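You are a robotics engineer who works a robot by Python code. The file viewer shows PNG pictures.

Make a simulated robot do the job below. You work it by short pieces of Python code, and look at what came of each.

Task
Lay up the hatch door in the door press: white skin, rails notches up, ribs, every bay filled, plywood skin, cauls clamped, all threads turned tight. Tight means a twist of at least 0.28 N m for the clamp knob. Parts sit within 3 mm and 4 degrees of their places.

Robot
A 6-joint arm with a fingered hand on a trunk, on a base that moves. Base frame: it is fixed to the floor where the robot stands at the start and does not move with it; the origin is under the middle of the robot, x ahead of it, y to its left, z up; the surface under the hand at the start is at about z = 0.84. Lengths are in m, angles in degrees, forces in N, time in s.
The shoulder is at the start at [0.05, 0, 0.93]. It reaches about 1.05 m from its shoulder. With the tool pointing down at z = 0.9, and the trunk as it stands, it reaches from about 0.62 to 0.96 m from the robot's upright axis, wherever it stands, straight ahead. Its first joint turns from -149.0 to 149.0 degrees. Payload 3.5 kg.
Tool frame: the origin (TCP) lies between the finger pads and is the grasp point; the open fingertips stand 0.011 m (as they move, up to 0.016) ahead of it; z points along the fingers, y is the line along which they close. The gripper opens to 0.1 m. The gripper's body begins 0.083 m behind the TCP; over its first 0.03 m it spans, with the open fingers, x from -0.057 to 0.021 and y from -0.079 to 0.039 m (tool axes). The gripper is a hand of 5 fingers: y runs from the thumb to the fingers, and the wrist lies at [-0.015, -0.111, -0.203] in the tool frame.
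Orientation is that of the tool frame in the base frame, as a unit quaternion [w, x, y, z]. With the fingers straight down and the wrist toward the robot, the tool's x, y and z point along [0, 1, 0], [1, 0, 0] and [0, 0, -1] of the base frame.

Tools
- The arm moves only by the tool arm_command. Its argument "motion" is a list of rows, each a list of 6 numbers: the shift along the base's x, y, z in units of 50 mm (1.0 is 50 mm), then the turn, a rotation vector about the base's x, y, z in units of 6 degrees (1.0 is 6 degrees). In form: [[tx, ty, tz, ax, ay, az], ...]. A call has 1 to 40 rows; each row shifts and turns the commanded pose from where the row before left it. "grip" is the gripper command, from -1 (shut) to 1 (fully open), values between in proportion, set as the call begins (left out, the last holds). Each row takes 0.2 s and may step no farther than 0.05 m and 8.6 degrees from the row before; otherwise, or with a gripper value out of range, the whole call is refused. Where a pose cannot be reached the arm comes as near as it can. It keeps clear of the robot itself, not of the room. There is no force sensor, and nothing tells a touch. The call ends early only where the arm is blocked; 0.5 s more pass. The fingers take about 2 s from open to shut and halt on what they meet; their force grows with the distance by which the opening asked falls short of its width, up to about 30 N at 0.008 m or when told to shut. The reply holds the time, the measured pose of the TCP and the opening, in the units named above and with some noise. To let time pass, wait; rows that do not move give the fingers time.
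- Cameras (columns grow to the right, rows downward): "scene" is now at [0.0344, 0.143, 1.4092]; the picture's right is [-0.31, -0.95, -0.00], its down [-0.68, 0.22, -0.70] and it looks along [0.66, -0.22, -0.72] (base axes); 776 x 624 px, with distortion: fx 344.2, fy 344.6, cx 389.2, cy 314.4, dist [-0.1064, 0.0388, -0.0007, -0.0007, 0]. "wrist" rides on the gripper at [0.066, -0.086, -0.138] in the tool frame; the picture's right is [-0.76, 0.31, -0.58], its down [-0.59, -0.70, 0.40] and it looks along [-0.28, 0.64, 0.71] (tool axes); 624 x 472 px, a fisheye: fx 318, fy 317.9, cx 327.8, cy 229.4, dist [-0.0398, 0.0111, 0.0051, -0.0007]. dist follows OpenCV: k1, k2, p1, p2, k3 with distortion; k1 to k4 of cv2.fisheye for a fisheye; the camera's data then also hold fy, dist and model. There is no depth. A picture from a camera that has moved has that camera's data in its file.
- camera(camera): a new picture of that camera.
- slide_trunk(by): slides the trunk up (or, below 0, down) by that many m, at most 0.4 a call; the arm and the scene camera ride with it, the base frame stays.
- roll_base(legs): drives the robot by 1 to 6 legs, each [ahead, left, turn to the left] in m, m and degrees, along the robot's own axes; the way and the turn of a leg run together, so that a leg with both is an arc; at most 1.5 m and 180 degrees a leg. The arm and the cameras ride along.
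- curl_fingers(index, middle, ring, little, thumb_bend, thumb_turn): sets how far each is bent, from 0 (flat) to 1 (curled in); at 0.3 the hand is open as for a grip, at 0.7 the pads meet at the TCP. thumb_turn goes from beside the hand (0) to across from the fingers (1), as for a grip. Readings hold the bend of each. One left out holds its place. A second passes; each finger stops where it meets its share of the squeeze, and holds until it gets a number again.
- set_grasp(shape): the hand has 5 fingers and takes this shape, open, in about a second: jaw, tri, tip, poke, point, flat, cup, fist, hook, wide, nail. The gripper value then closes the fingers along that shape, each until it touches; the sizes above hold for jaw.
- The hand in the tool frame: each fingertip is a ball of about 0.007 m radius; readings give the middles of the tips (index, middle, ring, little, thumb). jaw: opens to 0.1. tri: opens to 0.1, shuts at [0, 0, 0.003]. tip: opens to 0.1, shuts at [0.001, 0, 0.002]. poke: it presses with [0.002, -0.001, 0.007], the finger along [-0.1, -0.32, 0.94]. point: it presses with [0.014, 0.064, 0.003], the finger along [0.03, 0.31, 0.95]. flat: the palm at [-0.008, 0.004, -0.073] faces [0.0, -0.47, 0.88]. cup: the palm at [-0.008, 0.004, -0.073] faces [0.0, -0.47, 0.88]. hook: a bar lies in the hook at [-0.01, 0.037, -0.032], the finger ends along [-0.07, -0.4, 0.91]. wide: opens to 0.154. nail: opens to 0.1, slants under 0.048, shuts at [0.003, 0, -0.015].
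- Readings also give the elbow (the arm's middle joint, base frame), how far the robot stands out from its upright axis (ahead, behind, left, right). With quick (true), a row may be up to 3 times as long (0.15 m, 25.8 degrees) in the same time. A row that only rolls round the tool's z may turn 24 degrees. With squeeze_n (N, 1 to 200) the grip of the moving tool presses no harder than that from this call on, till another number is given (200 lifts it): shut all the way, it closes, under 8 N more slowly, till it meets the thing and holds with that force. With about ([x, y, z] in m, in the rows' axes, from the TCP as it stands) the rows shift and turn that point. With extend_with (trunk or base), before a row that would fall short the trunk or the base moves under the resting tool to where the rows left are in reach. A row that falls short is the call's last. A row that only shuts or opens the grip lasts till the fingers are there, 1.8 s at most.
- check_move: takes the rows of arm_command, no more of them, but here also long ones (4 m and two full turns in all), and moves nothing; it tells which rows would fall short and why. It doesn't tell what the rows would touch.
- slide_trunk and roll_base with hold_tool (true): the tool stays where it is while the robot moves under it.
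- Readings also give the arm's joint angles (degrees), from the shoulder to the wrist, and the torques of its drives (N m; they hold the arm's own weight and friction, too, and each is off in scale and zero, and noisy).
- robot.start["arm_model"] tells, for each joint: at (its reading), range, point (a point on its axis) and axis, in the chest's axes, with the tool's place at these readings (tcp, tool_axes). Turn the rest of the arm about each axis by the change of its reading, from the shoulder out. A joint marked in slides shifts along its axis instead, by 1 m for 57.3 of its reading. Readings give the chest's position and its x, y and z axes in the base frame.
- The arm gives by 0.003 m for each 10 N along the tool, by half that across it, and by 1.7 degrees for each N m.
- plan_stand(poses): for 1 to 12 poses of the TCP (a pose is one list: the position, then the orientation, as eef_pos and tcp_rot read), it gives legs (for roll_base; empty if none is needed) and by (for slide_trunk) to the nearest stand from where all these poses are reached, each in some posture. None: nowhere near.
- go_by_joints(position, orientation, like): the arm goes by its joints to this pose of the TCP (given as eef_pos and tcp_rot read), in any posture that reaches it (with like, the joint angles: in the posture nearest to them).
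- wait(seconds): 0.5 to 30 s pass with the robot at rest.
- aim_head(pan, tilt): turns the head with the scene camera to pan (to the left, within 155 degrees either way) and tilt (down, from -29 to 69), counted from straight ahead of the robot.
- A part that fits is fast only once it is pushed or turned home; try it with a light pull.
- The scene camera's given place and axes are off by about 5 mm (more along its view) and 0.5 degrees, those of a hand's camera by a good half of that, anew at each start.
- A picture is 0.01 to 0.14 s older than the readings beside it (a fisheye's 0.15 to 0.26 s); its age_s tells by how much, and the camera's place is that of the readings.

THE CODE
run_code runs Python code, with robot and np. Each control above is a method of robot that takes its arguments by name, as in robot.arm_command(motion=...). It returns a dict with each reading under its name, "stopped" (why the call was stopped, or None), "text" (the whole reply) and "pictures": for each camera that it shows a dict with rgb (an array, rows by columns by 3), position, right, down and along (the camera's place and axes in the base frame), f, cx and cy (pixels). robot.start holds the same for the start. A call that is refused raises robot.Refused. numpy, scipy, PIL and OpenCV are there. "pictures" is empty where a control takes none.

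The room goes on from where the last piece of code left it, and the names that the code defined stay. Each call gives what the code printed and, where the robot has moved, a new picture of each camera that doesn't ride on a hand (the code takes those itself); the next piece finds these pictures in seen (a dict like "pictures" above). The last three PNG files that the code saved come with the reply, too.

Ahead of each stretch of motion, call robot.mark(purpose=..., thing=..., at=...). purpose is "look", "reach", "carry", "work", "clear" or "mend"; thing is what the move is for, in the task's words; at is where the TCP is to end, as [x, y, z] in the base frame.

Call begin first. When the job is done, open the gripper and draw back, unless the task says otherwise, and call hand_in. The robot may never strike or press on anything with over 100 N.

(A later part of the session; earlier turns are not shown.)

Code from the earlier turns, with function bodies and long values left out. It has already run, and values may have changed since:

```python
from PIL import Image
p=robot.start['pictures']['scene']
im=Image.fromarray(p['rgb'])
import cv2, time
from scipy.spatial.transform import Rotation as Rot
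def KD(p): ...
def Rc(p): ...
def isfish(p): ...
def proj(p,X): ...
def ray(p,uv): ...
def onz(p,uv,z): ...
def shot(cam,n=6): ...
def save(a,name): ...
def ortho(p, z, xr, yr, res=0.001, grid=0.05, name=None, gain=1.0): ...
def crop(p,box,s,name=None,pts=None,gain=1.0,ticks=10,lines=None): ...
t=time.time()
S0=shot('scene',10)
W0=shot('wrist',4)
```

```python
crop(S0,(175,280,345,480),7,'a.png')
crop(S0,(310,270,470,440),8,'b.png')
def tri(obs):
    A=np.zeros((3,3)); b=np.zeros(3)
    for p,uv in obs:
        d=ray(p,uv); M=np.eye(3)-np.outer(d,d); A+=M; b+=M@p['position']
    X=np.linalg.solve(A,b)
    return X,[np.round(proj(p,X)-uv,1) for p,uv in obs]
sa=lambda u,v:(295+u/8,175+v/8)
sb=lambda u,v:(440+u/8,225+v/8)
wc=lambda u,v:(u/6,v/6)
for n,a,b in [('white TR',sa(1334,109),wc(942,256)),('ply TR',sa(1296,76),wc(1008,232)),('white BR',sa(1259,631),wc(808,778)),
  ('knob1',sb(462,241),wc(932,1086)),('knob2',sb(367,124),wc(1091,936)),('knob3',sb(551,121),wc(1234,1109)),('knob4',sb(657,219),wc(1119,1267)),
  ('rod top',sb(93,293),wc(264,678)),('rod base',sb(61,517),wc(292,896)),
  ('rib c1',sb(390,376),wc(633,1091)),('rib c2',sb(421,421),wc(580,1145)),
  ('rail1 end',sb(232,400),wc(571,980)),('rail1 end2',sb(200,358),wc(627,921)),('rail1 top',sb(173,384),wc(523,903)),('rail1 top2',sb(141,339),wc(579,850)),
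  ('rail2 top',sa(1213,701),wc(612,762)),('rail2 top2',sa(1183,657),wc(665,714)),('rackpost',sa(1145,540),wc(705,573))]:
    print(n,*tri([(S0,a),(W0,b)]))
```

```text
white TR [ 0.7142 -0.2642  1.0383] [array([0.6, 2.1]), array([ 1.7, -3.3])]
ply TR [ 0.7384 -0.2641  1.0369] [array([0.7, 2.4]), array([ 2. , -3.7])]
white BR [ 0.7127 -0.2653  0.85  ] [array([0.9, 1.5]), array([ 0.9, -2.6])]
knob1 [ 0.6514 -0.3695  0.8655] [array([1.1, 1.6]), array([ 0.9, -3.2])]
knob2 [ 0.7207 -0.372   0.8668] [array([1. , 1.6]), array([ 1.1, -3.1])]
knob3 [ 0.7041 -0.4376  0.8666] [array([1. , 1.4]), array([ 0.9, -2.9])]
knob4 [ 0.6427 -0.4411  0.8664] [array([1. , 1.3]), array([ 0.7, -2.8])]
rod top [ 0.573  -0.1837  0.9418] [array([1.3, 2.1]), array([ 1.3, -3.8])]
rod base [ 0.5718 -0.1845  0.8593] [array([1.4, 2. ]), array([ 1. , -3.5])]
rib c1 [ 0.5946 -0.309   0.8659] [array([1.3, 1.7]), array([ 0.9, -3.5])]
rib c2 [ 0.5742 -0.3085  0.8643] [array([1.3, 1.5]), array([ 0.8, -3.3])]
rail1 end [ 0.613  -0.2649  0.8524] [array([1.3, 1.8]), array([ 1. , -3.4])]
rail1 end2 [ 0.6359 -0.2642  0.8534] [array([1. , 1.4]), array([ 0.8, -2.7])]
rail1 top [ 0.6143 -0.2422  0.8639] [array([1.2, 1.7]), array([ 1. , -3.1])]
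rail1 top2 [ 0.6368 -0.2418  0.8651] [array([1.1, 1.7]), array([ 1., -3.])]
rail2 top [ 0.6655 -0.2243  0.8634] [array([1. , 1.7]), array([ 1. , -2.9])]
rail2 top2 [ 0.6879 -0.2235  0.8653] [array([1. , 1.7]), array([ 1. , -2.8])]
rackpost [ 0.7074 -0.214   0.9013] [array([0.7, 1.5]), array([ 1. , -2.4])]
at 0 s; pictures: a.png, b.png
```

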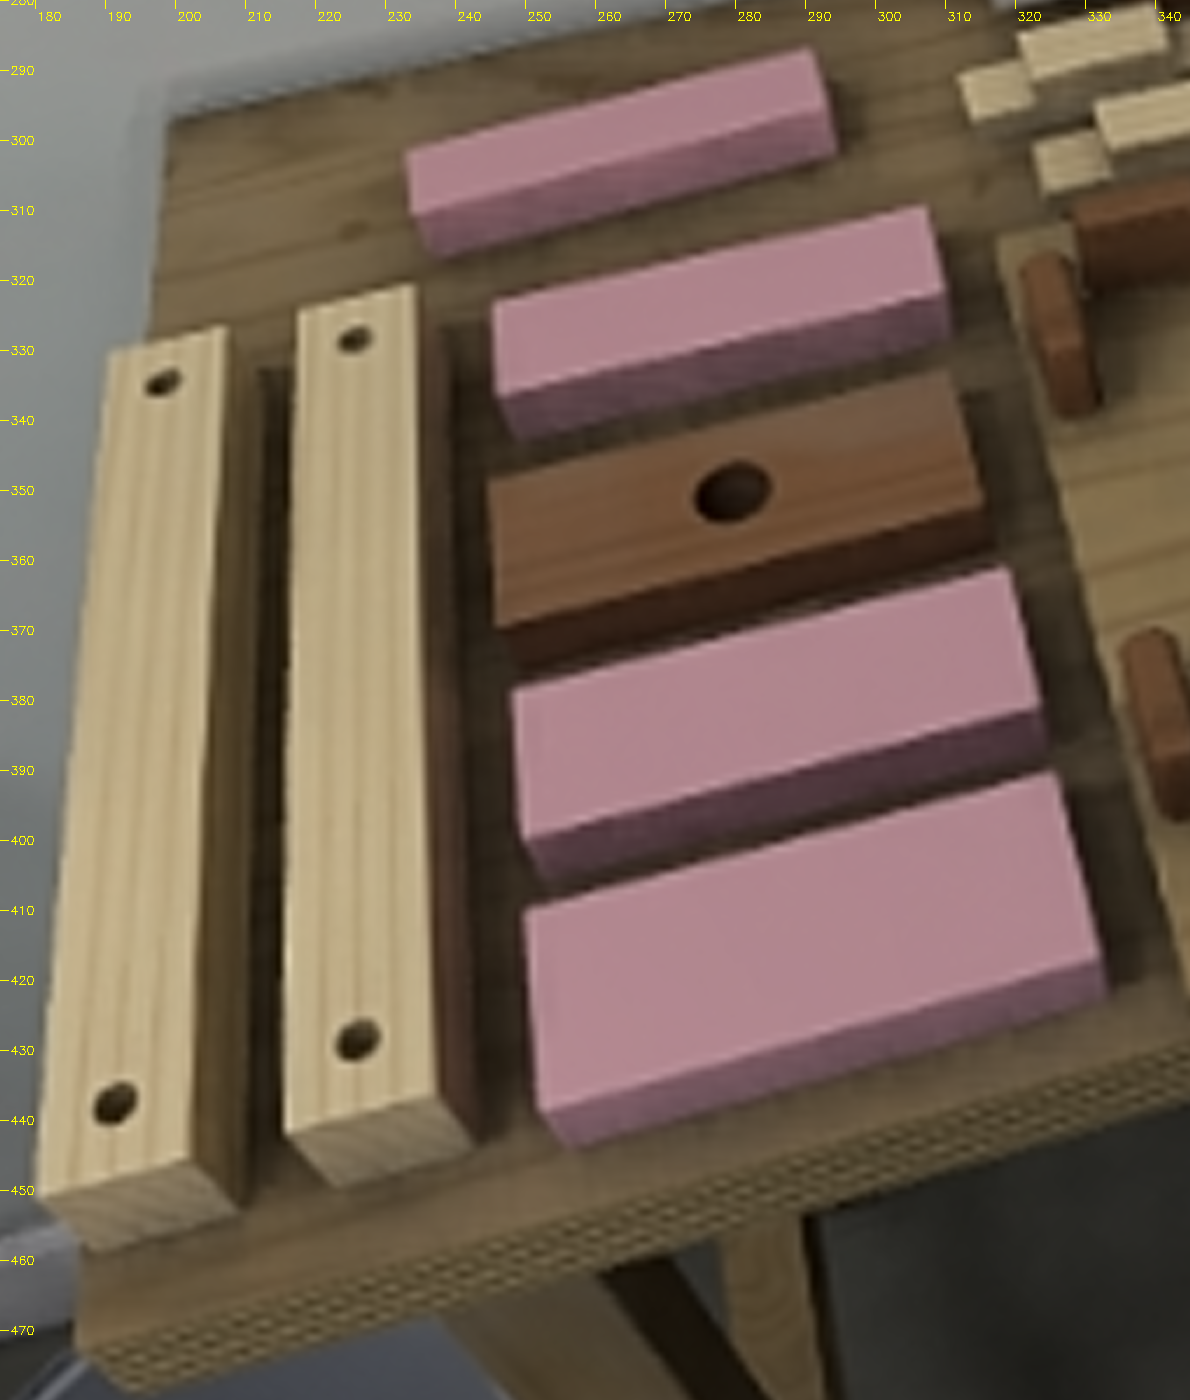

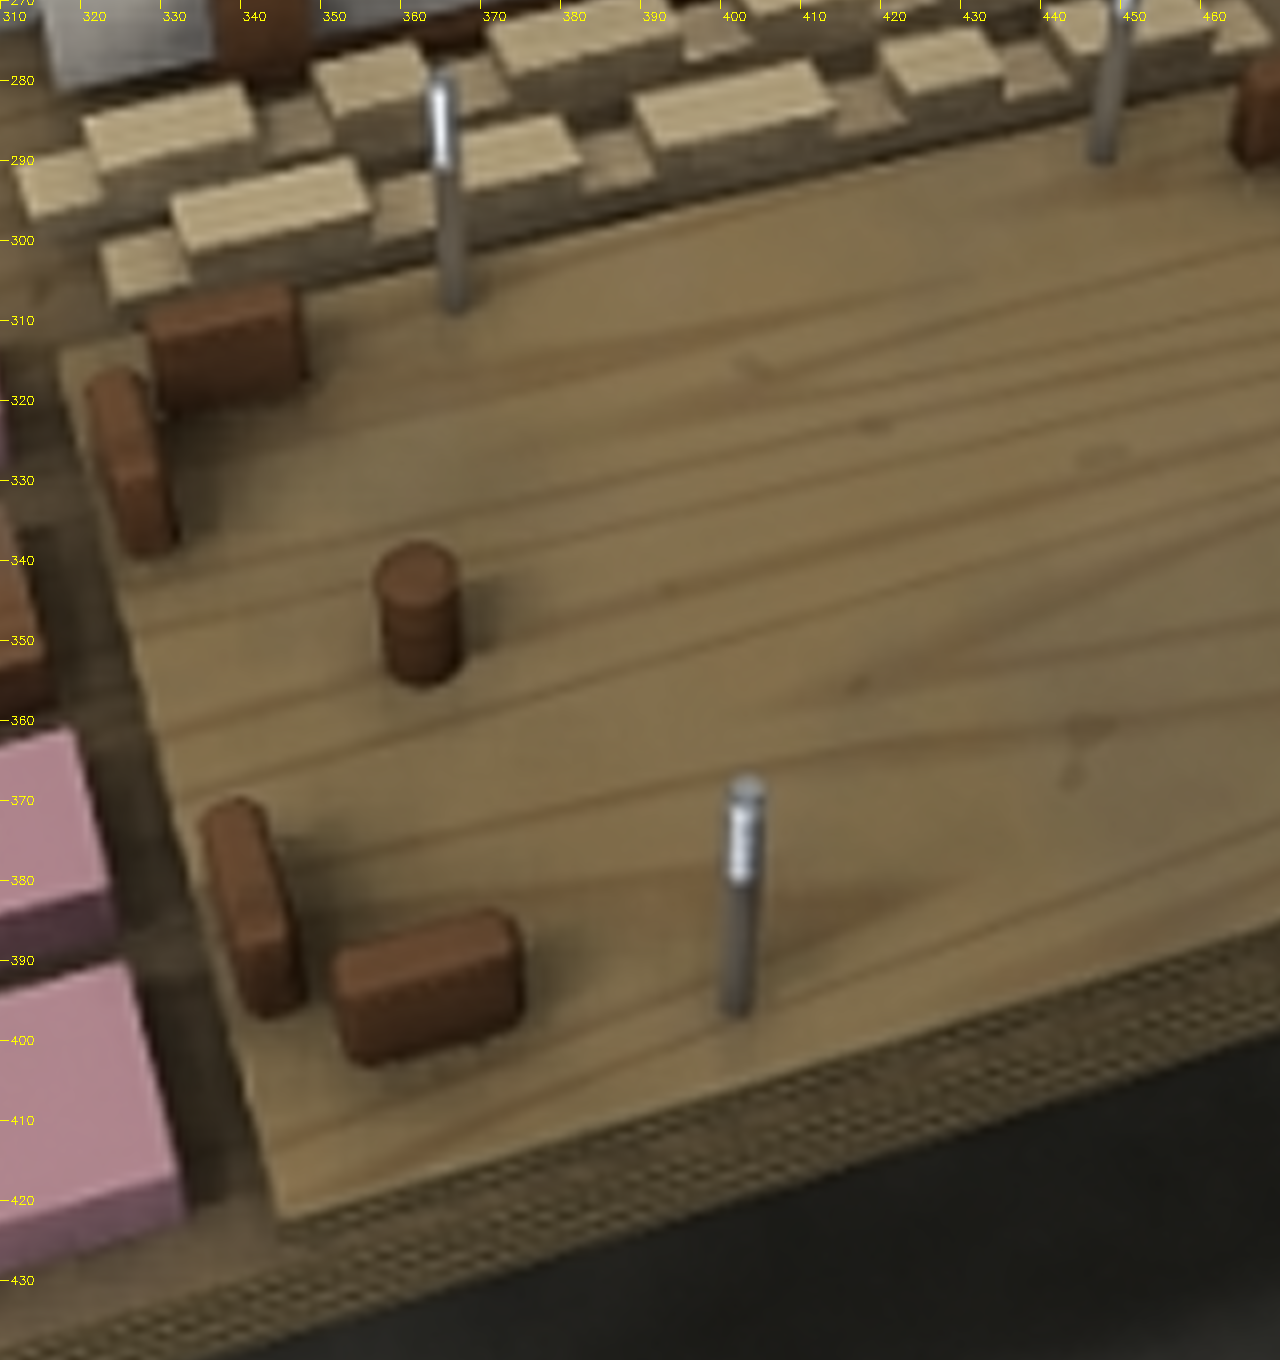

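```python
crop(S0,(100,430,220,500),10,'a.png',gain=1.3)
crop(S0,(660,360,776,500),8,'b.png',gain=1.3)
crop(W0,(220,140,624,472),3.5,'c.png',gain=1.4,ticks=20)
la=lambda u,v:(175+u/7,280+v/7)
lb=lambda u,v:(310+u/8,270+v/8)
def P(n,uv,z): print(n,onz(S0,uv,z))
for n,uv in [('foamA',[(405,151),(810,48),(826,106),(411,213)]),('foamB',[(493,301),(926,206),(945,291),(499,396)]),('lock',[(488,480),(947,370),(985,504),(496,627),(733,492)]),('foamC',[(512,690),(1007,566),(1042,706),(523,838)]),('foamD',[(524,911),(1053,771),(1101,955),(538,1107)])]:
    print(n); print(onz(S0,[la(*q) for q in uv],0.864))
print('cauls'); print(onz(S0,[la(*q) for q in [(163,382),(115,1103),(354,339),(358,1040),(298,311),(414,285),(437,1092),(284,1131)]],0.875))
print('board'); print(onz(S0,[lb(*q) for q in [(59,350),(278,1218),(454,305),(737,1008),(1101,158),(422,655)]]+[sb(467,1137),sb(843,1083)],0.858))
print('bench'); print(onz(S0,[la(168,121),la(75,1325),sb(640,70)],0.84), onz(W0,[wc(1380,1092),wc(900,715)],0.84))
```

```text
foamA
[[0.6947 0.3122 0.864 ]
 [0.7032 0.1745 0.864 ]
 [0.6714 0.1728 0.864 ]
 [0.6632 0.3104 0.864 ]]
foamB
[[0.6138 0.2853 0.864 ]
 [0.6128 0.1477 0.864 ]
 [0.5733 0.1478 0.864 ]
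 [0.5724 0.2849 0.864 ]]
lock
[[0.5397 0.2892 0.864 ]
 [0.5405 0.1524 0.864 ]
 [0.486  0.1503 0.864 ]
 [0.4848 0.289  0.864 ]
 [0.5129 0.2198 0.864 ]]
foamC
[[0.4619 0.2856 0.864 ]
 [0.4621 0.1482 0.864 ]
 [0.4131 0.1476 0.864 ]
 [0.4137 0.2851 0.864 ]]
foamD
[[0.3919 0.286  0.864 ]
 [0.3922 0.1488 0.864 ]
 [0.3363 0.1478 0.864 ]
 [0.3371 0.2858 0.864 ]]
cauls
[[0.5993 0.3818 0.875 ]
 [0.3611 0.3815 0.875 ]
 [0.5992 0.3246 0.875 ]
 [0.361  0.3242 0.875 ]
 [0.617  0.3419 0.875 ]
 [0.617  0.3064 0.875 ]
 [0.3418 0.306  0.875 ]
 [0.3422 0.3417 0.875 ]]
board
[[ 0.5981  0.128   0.858 ]
 [ 0.3221  0.1296  0.858 ]
 [ 0.5805  0.0174  0.858 ]
 [ 0.3404  0.0177  0.858 ]
 [ 0.5802 -0.1849  0.858 ]
 [ 0.4616  0.0591  0.858 ]
 [ 0.3404 -0.1838  0.858 ]
 [ 0.3232 -0.2842  0.858 ]]
bench
[[ 0.7682  0.4037  0.84  ]
 [ 0.3261  0.4037  0.84  ]
 [ 0.7648 -0.5208  0.84  ]] [[ 0.7544 -0.4668  0.84  ]
 [ 0.7542 -0.2661  0.84  ]]
at 0 s; pictures: a.png, b.png, c.png
```

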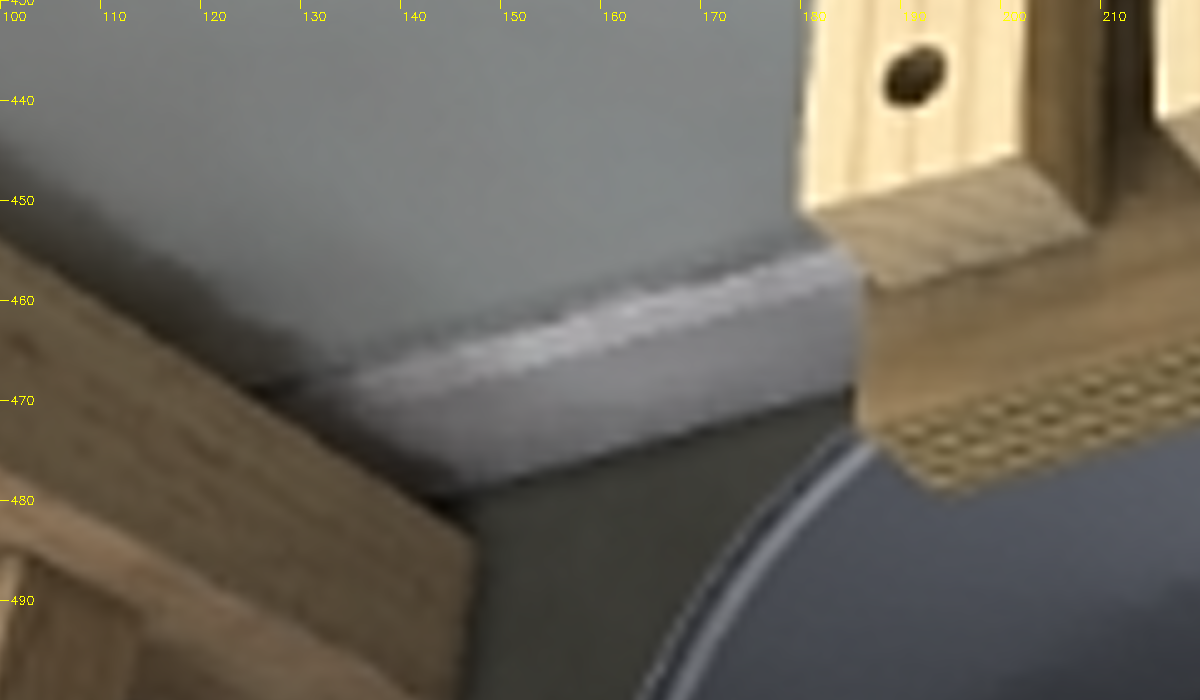

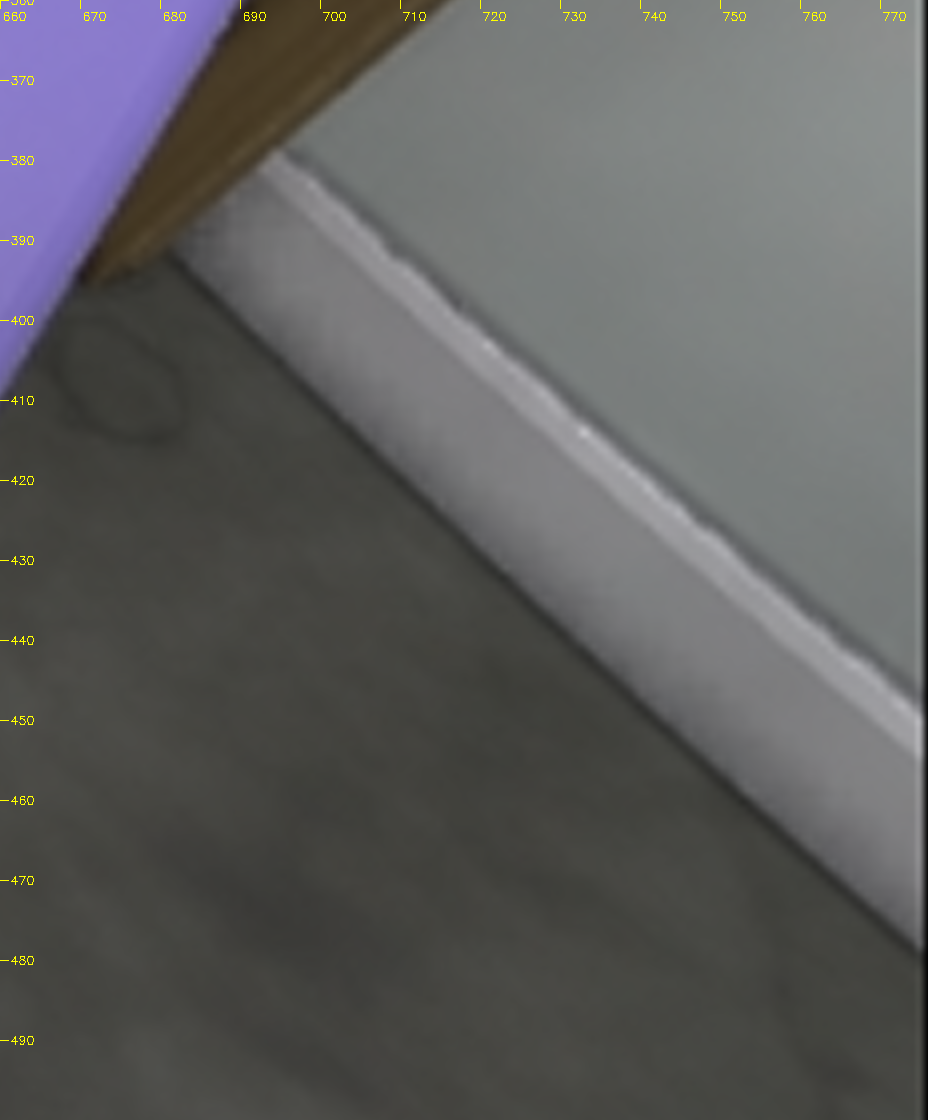

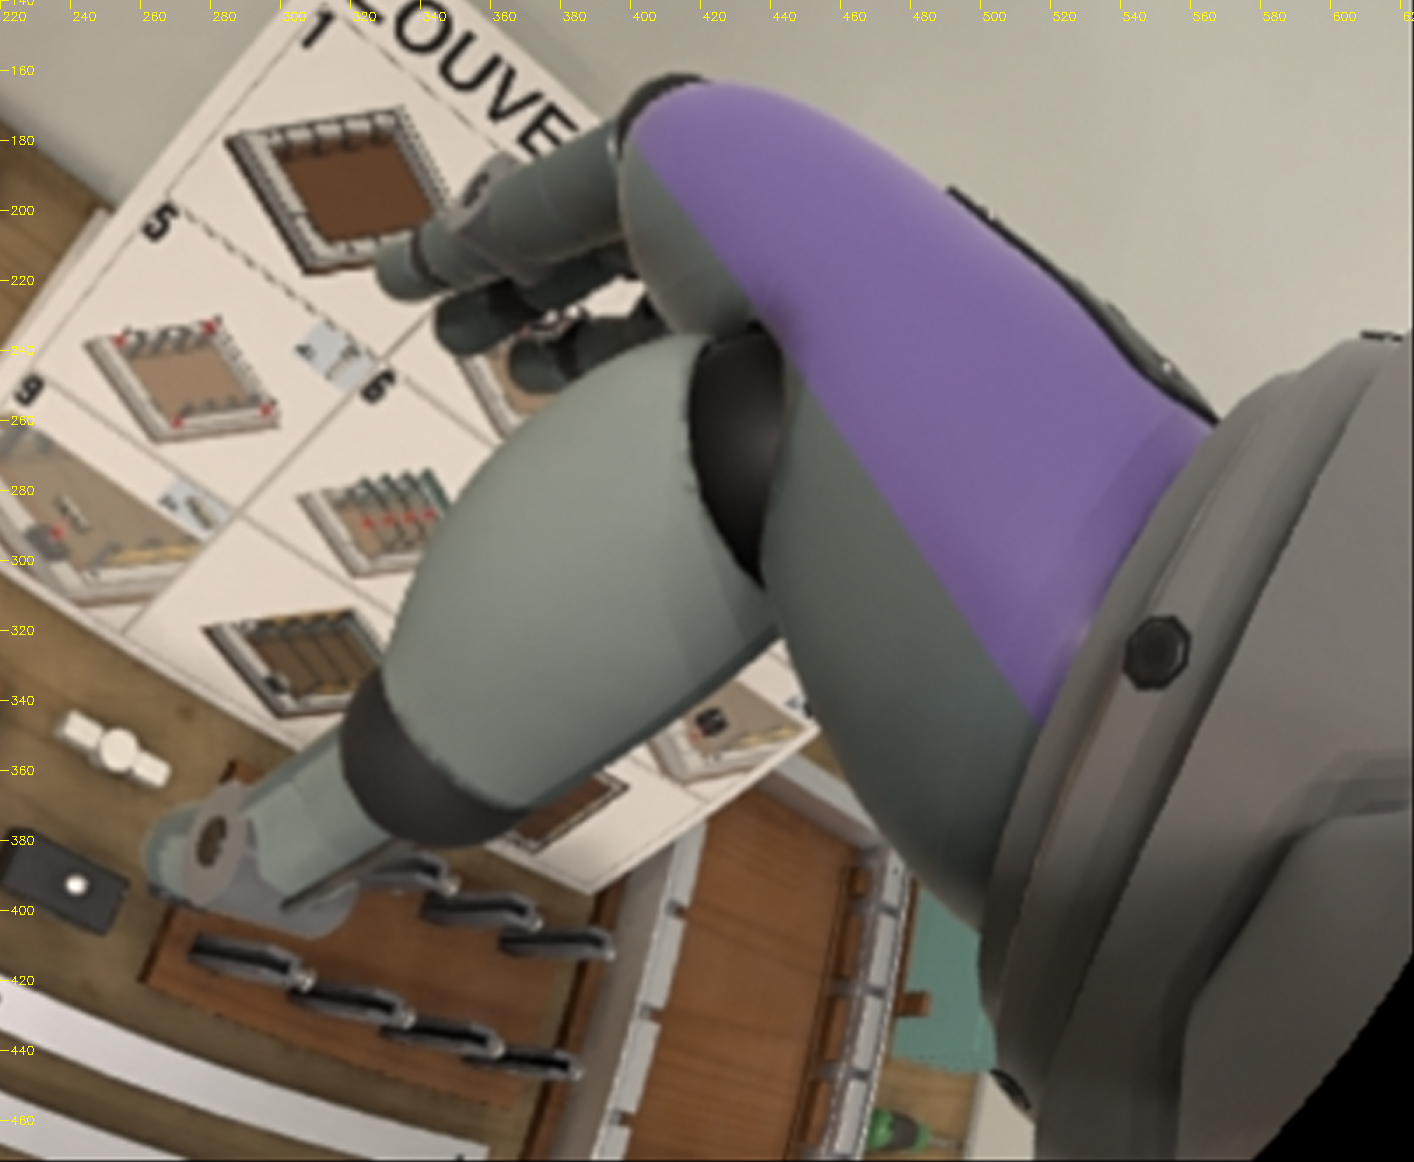

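```python
print('skirt',onz(S0,[(146,479.5),(185,469),(682,392.5),(775,479)],0.0))
for h in (0.07,0.08,0.1): print(h,onz(S0,[(145,464),(180,455)],h),onz(S0,[(145,467.5),(180,458.5)],h))
def q2R(q): return Rot.from_quat([q[1],q[2],q[3],q[0]]).as_matrix()
def R2q(R):
    q=Rot.from_matrix(R).as_quat(); return [float(q[3]),float(q[0]),float(q[1]),float(q[2])]
r0=robot.start; R0=q2R(r0['tcp_rot']); p0=np.array(r0['eef_pos'])
tips=p0+np.array(r0['fingertips'])@R0.T
crop(S0,(620,30,776,200),8,'a.png',pts=tips,gain=1.3)
crop(W0,(240,150,460,430),5,'b.png',pts=tips,gain=1.4)
print(proj(W0,tips),proj(S0,tips))
print('cam in tool',R0.T@(W0['position']-p0), Rc(W0)@R0)
```

```text
skirt [[ 0.7594  0.9458  0.    ]
 [ 0.7588  0.7913  0.    ]
 [ 0.3739 -1.4932  0.    ]
 [-0.0495 -1.4927 -0.    ]]
0.07 [[0.7896 0.9187 0.07  ]
 [0.7882 0.7828 0.07  ]] [[0.7746 0.9167 0.07  ]
 [0.7729 0.7817 0.07  ]]
0.08 [[0.784  0.9129 0.08  ]
 [0.7826 0.778  0.08  ]] [[0.7691 0.9109 0.08  ]
 [0.7674 0.7769 0.08  ]]
0.1 [[0.7727 0.9014 0.1   ]
 [0.7713 0.7684 0.1   ]] [[0.758  0.8993 0.1   ]
 [0.7564 0.7674 0.1   ]]
[[344.4267 216.6238]
 [362.0044 232.3346]
 [382.5163 244.7097]
 [417.6856 249.979 ]
 [285.8833 384.8213]] [[634.0591 156.434 ]
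 [638.9333 156.7564]
 [645.5245 154.4961]
 [657.5356 144.1814]
 [682.9282 180.2555]]
cam in tool [ 0.0683 -0.0869 -0.1377] [[-0.757   0.3075 -0.5765]
 [-0.5889 -0.7034  0.398 ]
 [-0.2832  0.6408  0.7136]]
at 0 s; pictures: a.png, b.png
```

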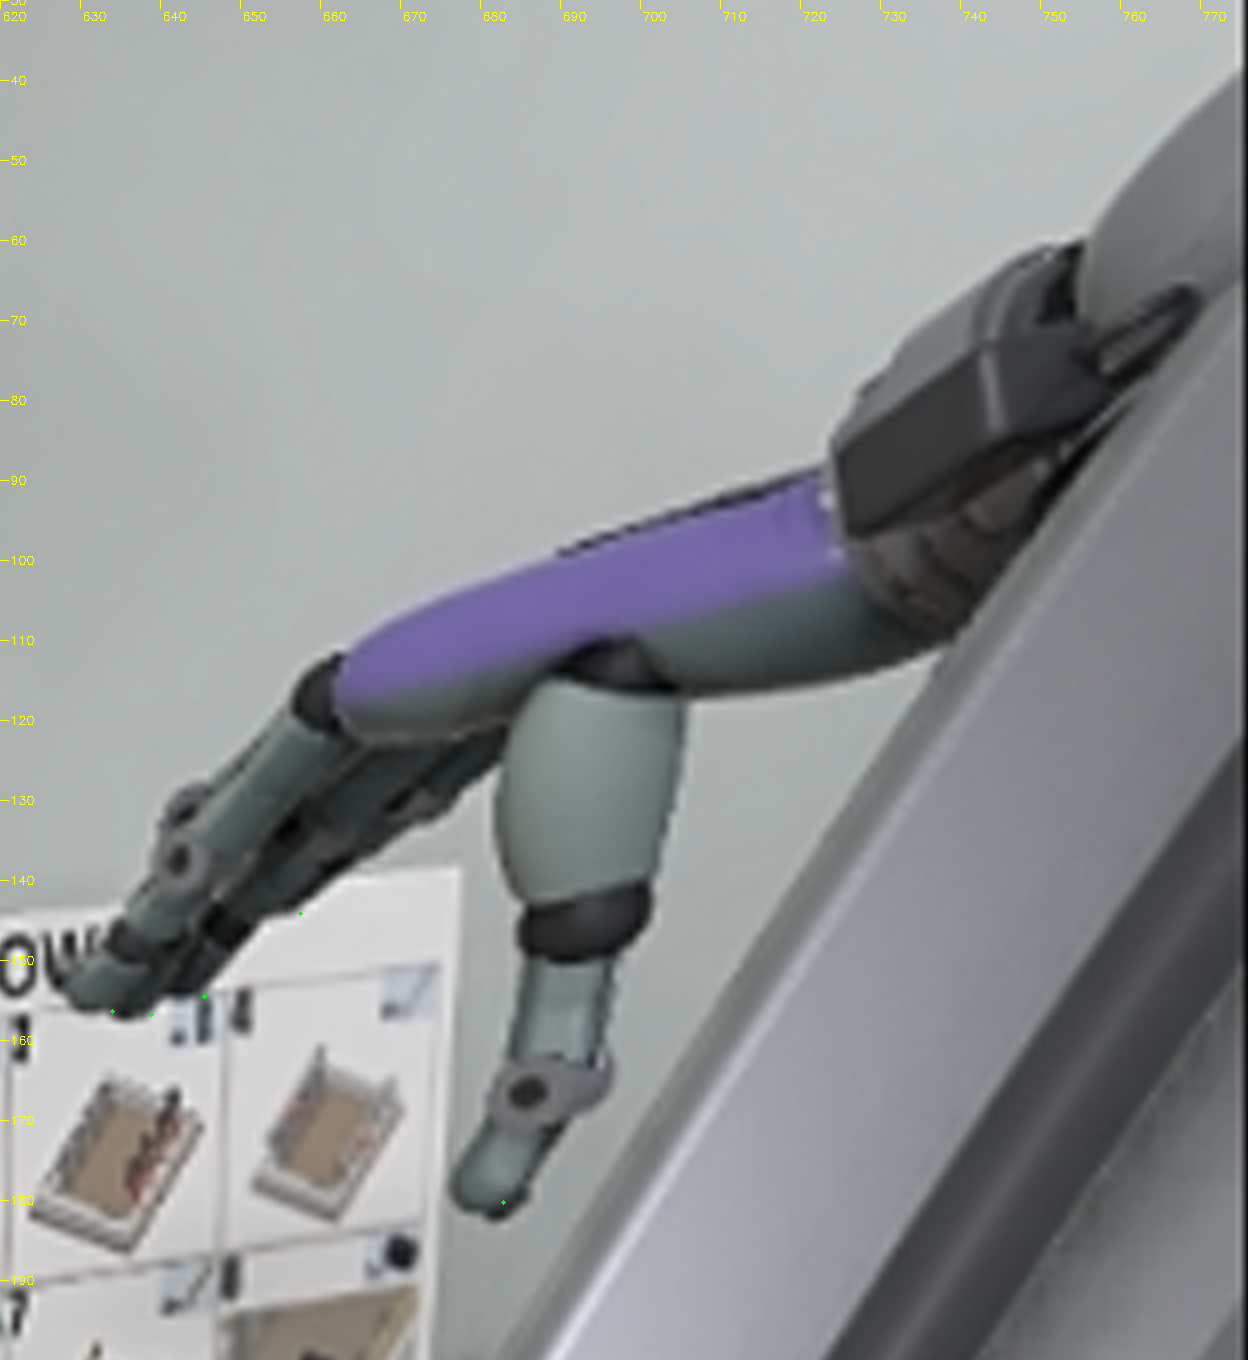

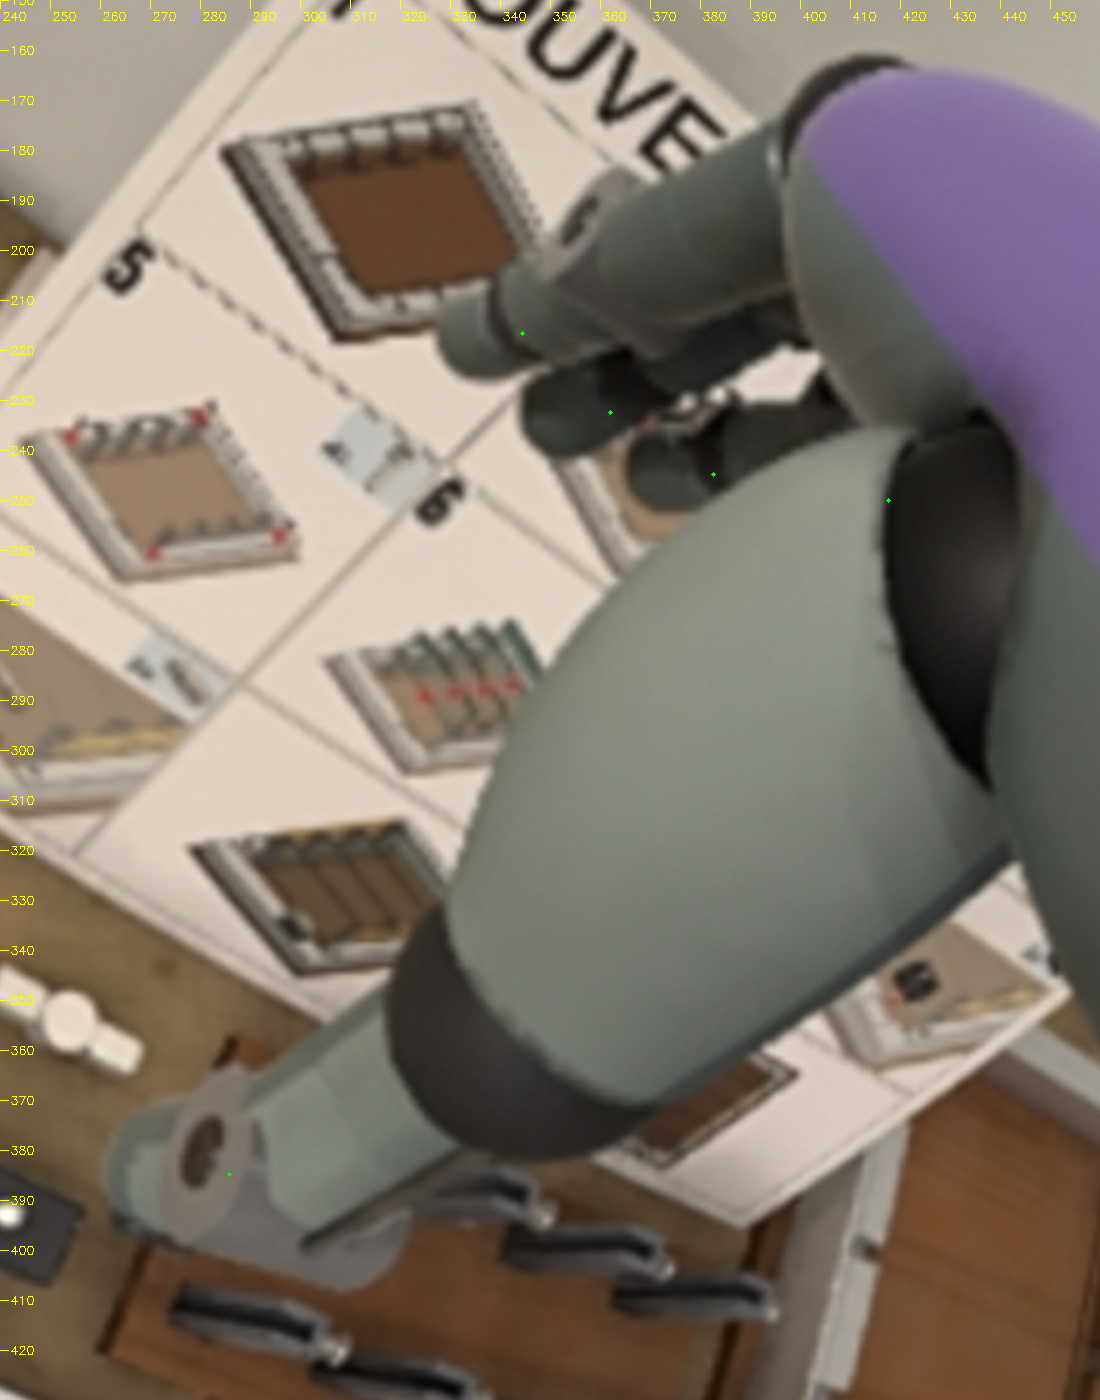

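```python
robot.mark(purpose="look",thing="floor left of and behind the robot",at=[0.486,-0.563,1.159])
LOG=[]
def rd(r,show=True):
    global cur
    cur={k:v for k,v in r.items() if k not in('pictures','text')}
    LOG.append(cur)
    if show:
        print({k:cur[k] for k in ('stopped','time_s','eef_pos','tcp_rot','gripper_width','bend','joint angles','joint torques','robot x, y, heading','chest position') if k in cur})
    return r
r=rd(robot.aim_head(pan=130,tilt=55))
print(r['text'])
p=r['pictures'].get('scene') or shot('scene',1)
ortho(p,0.0,(-1.2,0.8),(-0.8,1.4),0.0025,grid=0.2,name='a.png',gain=1.4)
```

```text
{'stopped': None, 'time_s': 2.7, 'eef_pos': [0.4856, -0.5631, 1.1589], 'tcp_rot': [0.0, 0.707, 0.707, 0.0], 'gripper_width': 0.0998, 'bend': [0.3, 0.3, 0.3, 0.3, 0.3, 0.98], 'joint angles': [60.6, 123.2, 0.0, 17.8, 32.3, -101.0, -47.9], 'joint torques': [-1.09, 14.78, -0.73, 19.87, 0.63, 0.91, -0.14], 'robot x, y, heading': [-0.0002, -0.0029, 0.1], 'chest position': [0.0002, -0.0011, 0.9292]}
time_s: 2.7
eef_pos: [0.4856, -0.5631, 1.1589]
tcp_rot: [0.0, 0.707, 0.707, 0.0]
gripper_width: 0.0998
shape: jaw
bend: [0.3, 0.3, 0.3, 0.3, 0.3, 0.98]
fingertips: [[0.0064, 0.0549, 0.0004], [-0.0115, 0.0569, 0.0034], [-0.0285, 0.0571, 0.0003], [-0.0427, 0.0527, -0.0209], [-0.0001, -0.057, 0.0033]]
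joint angles: [60.6, 123.2, 0.0, 17.8, 32.3, -101.0, -47.9]
joint torques: [-1.09, 14.78, -0.73, 19.87, 0.63, 0.91, -0.14]
elbow: [0.3315, -0.5021, 1.3093]
trunk travel left (down, up): [-0.425, 0.285]
robot x, y, heading: [-0.0002, -0.0029, 0.1]
stands out: [0.557, 0.337, 0.31, 0.63]
chest position: [0.0002, -0.0011, 0.9292]
chest axes: [[1.0, 0.0, -0.0002], [0.0, 1.0, 0.0007], [0.0002, -0.0007, 1.0]]
head pan, tilt: [130.1, 55.0]
at 3 s; pictures: scene, a.png
```

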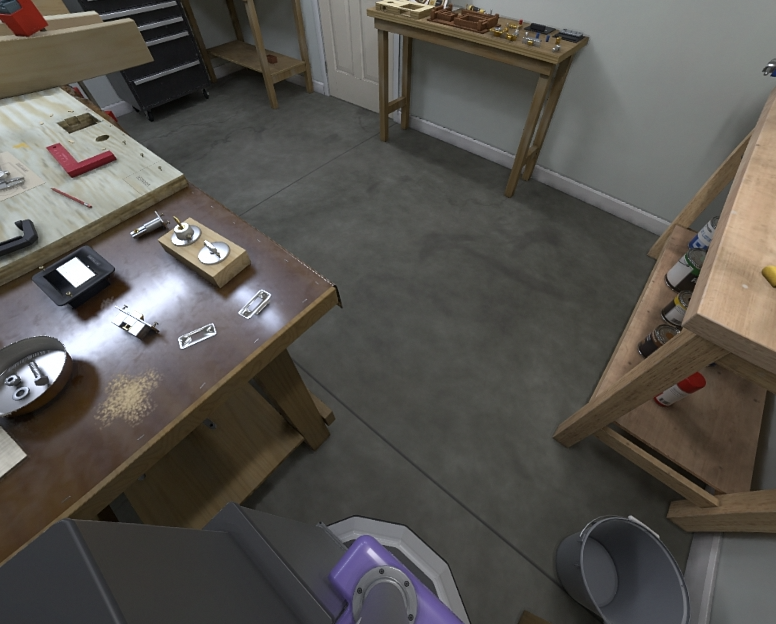

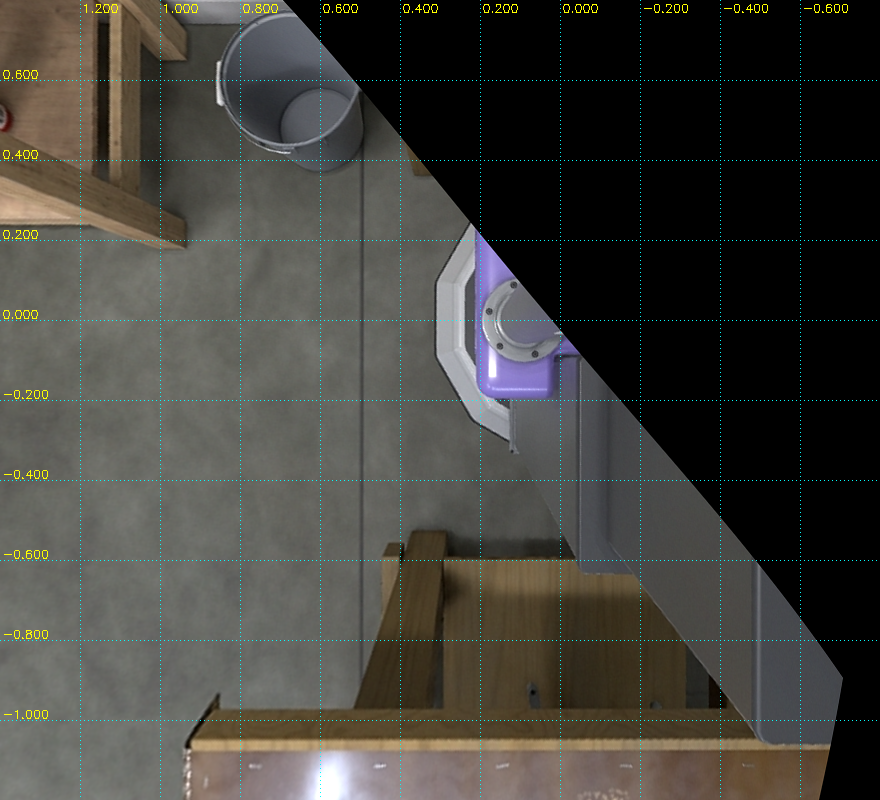

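```python
Sback=p; print(p['position'])
AM=robot.start['arm_model']
A_at=np.array(AM['at']); A_pt=np.array(AM['point']); A_ax=np.array(AM['axis']); A_rng=np.array(AM['range'])
T_R=np.array(AM['tool_axes']).T; T_p=np.array(AM['tcp'])
def rv(v): return Rot.from_rotvec(np.asarray(v,float)).as_matrix()
def Rx(a): return rv([np.radians(a),0,0])
def Ry(a): return rv([0,np.radians(a),0])
def Rz(a): return rv([0,0,np.radians(a)])
RD=np.array([[0,1,0],[1,0,0],[0,0,-1.]])
def fk(q):
    R=np.eye(3); t=np.zeros(3)
    for i in range(7):
        d=np.radians(q[i]-A_at[i])
        if i==2: continue
        a=A_ax[i]/np.linalg.norm(A_ax[i])
        if AM['slides'][i]: t=t+R@(a*d)
        else:
            Ri=rv(a*d); t=t+R@(A_pt[i]-Ri@A_pt[i]); R=R@Ri
    return R@T_p+t,R@T_R
WR=T_R.T@(A_pt[5]-T_p); print('wrist in tool',WR,'j7 axis',T_R.T@A_ax[6])
SH=A_pt[1]; L0=np.linalg.norm(A_pt[5]-SH)-np.radians(A_at[3]); print(L0)
def wrap(a): return (a+180)%360-180
def ik(p,R,st,branch=-1):
    # st=(x,y,heading,chest z)
    H=Rz(st[2]); pc=H.T@(np.asarray(p)-[st[0],st[1],st[3]]); Rcs=H.T@R
    w=pc+Rcs@WR-SH; L=np.linalg.norm(w)
    w0=A_pt[5]-SH
    q1=A_at[0]-np.degrees(np.arctan2(w[1],w[0])-np.arctan2(w0[1],w0[0]))
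    q2=A_at[1]+np.degrees(np.arcsin(w[2]/L)-np.arcsin(w0[2]/np.linalg.norm(w0)))
    R12=rv(A_ax[0]*np.radians(q1-A_at[0]))@rv(A_ax[1]*np.radians(q2-A_at[1]))
    a5=A_ax[4]/np.linalg.norm(A_ax[4]); a6=A_ax[5]-a5*(a5@A_ax[5]); a6/=np.linalg.norm(a6)
    B=np.array([np.cross(a6,a5),a6,a5]).T
    M=R12.T@Rcs@T_R.T@rv(a6*np.radians(A_at[5]))
    e=Rot.from_matrix(B.T@M@B).as_euler('ZYZ',degrees=True)
    if branch<0: e=np.array([e[0]+180,-e[1],e[2]+180])
    return np.array([wrap(q1),q2,0,np.degrees(L-L0),wrap(e[0]+A_at[4]),e[1],wrap(e[2]+A_at[6])])
print(ik(p0,R0,(0,0,0,0.9292)))
def toolR(yaw=0,tilt=0,roll=0):
    # yaw: about base z from 'fingers ahead'; tilt: fingers point toward their own side (+y tool)
    return Rz(yaw)@Ry(-tilt)@Rx(roll)@RD
print(toolR(0,60))
for st in [(-0.08,0.36,0,1.05),(-0.08,0.36,0,1.15),(-0.08,0.33,0,1.15),(-0.06,0.36,0,1.1),(-0.1,0.3,0,1.2)]:
    print(st)
    for n,pp,RR in [('pick',(0.716,-0.075,1.028),toolR(0,20)),('lift',(0.70,-0.075,1.10),toolR(0,0)),('lift2',(0.62,-0.075,1.15),toolR(0,15)),('mid',(0.44,-0.075,1.0),toolR(0,45)),('flat',(0.38,-0.075,0.91),toolR(0,70)),('end',(0.33,-0.075,0.885),toolR(0,50)),
      ('rail2',(0.68,-0.07,0.858),toolR(0,15)),('railN',(0.377,-0.08,0.88),toolR(0,0)),('railNrev',(0.377,-0.08,0.88),toolR(180,0)),('railFrev',(0.543,-0.08,0.88),toolR(180,0))]:
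        print('  ',n,ik(pp,RR,st).round(0))
```

```text
[-0.0925  0.2259  1.3965]
wrist in tool [-0.0149 -0.1113 -0.2029] j7 axis [-0.      0.6018  0.7987]
0.48002361088187695
[  60.7064  123.0094    0.       17.8945   32.3168 -100.8723  -48.1094]
[[ 0.     0.5    0.866]
 [ 1.     0.     0.   ]
 [ 0.     0.866 -0.5  ]]
(-0.08, 0.36, 0, 1.05)
   pick [ 38. 100.   0.  15.  39. -56. -47.]
   lift [ 36. 108.   0.  19.  21. -78. -35.]
   lift2 [ 43. 112.   0.  14.  34. -72. -41.]
   mid [ 61.  92.   0.   2.  80. -62. -84.]
   flat [  68.   70.    0.    2.  114.  -76. -116.]
   end [  74.   76.    0.    0.   91.  -73. -104.]
   rail2 [ 39.  88.   0.  13.  40. -51. -54.]
   railN [ 57.  93.   0.   4.  32. -74. -61.]
   railNrev [  39.   93.    0.   11.  -26. -120.  133.]
   railFrev [  32.   92.    0.   19.  -22. -123.  141.]
(-0.08, 0.36, 0, 1.15)
   pick [ 38.  92.   0.  14.  42. -51. -53.]
   lift [ 36. 101.   0.  17.  22. -71. -38.]
   lift2 [ 43. 104.   0.  12.  36. -66. -46.]
   mid [ 61.  81.   0.   2.  86. -60. -96.]
   flat [  68.   60.    0.    4.  116.  -80. -125.]
   end [  74.   65.    0.    2.   94.  -74. -115.]
   rail2 [ 39.  80.   0.  14.  45. -45. -62.]
   railN [ 57.  83.   0.   4.  34. -65. -67.]
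   railNrev [  39.   84.    0.   11.  -24. -113.  137.]
   railFrev [  32.   85.    0.   19.  -21. -116.  144.]
(-0.08, 0.33, 0, 1.15)
   pick [ 36.  92.   0.  13.  41. -49. -51.]
   lift [ 34. 101.   0.  16.  21. -71. -36.]
   lift2 [ 41. 104.   0.  11.  35. -65. -44.]
   mid [ 59.  80.   0.   1.  87. -59. -97.]
   flat [  67.   59.    0.    3.  117.  -80. -127.]
   end [  72.   63.    0.    1.   95.  -73. -117.]
   rail2 [ 37.  80.   0.  13.  44. -43. -60.]
   railN [ 55.  83.   0.   2.  33. -64. -65.]
   railNrev [  37.   84.    0.   10.  -23. -113.  139.]
   railFrev [  30.   85.    0.   18.  -20. -117.  146.]
(-0.06, 0.36, 0, 1.1)
   pick [ 39.  96.   0.  14.  41. -54. -51.]
   lift [ 37. 105.   0.  17.  22. -75. -37.]
   lift2 [ 44. 108.   0.  12.  36. -70. -44.]
   mid [ 63.  86.   0.   2.  83. -63. -90.]
   flat [  70.   65.    0.    3.  114.  -80. -120.]
   end [  76.   70.    0.    1.   92.  -76. -110.]
   rail2 [ 40.  84.   0.  12.  43. -48. -59.]
   railN [ 59.  88.   0.   3.  33. -70. -65.]
   railNrev [  40.   88.    0.   10.  -26. -116.  134.]
   railFrev [  33.   89.    0.   18.  -22. -119.  142.]
(-0.1, 0.3, 0, 1.2)
   pick [ 33.  88.   0.  13.  41. -44. -52.]
   lift [ 31.  98.   0.  16.  20. -66. -34.]
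   lift2 [ 37. 100.   0.  10.  34. -60. -44.]
   mid [  56.   74.    0.    1.   91.  -55. -104.]
   flat [  63.   53.    0.    4.  120.  -80. -133.]
   end [  69.   57.    0.    1.   99.  -70. -124.]
   rail2 [ 34.  76.   0.  13.  45. -38. -61.]
   railN [ 51.  77.   0.   2.  34. -57. -65.]
   railNrev [  34.   80.    0.   10.  -21. -110.  144.]
   railFrev [  27.   82.    0.   18.  -18. -114.  150.]
at 3 s; pictures: none, as the robot has not moved
```

```python
robot.mark(purpose="reach",thing="white skin",at=[0.416,-0.183,1.159])
r=rd(robot.roll_base(legs=[[-0.07,0.38,0]]))
print(r['stands out'])
Sback2=r['pictures'].get('scene') or shot('scene',1)
save(Sback2['rgb'],'a.png')
r=rd(robot.aim_head(pan=-48,tilt=38))
PICS={}
def snap(name,cam,n=6):
    p=shot(cam,n); p['cam']=cam; p['st']=dict(cur); PICS[name]=p; return p
S0['cam']='scene'; W0['cam']='wrist'; S0['st']=W0['st']={k:v for k,v in robot.start.items() if k not in('pictures','text')}
PICS['S0']=S0; PICS['W0']=W0
S1=snap('S1','scene',8); W1=snap('W1','wrist',6)
crop(W1,(0,0,624,472),2.5,'b.png',ticks=50,gain=1.3)
print(S1['position'],W1['position'],q2R(cur['tcp_rot']).T@(W1['position']-cur['eef_pos']))
```

```text
{'stopped': None, 'time_s': 5.2, 'eef_pos': [0.4167, -0.1787, 1.1579], 'tcp_rot': [0.0, 0.707, 0.707, 0.0], 'gripper_width': 0.0998, 'bend': [0.3, 0.3, 0.3, 0.3, 0.3, 0.98], 'joint angles': [60.6, 123.1, 0.0, 17.8, 32.3, -100.9, -48.0], 'joint torques': [-0.91, 14.75, -0.69, 20.89, 0.69, 0.78, -0.14], 'robot x, y, heading': [-0.0714, 0.3827, -0.0], 'chest position': [-0.0701, 0.3832, 0.9298]}
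[0.558, 0.336, 0.31, 0.63]
{'stopped': None, 'time_s': 8.3, 'eef_pos': [0.4167, -0.1787, 1.1581], 'tcp_rot': [0.0, 0.707, 0.707, 0.0], 'gripper_width': 0.0998, 'bend': [0.3, 0.3, 0.3, 0.3, 0.3, 0.98], 'joint angles': [60.6, 123.1, 0.0, 17.8, 32.3, -100.9, -47.9], 'joint torques': [-1.0, 14.87, -0.77, 20.77, 0.52, 0.87, -0.14], 'robot x, y, heading': [-0.0714, 0.3824, -0.0], 'chest position': [-0.07, 0.3831, 0.9298]}
[-0.0549  0.4861  1.4208] [ 0.3296 -0.1111  1.2975] [ 0.0676 -0.0871 -0.1394]
at 8 s; pictures: scene, a.png, b.png
```

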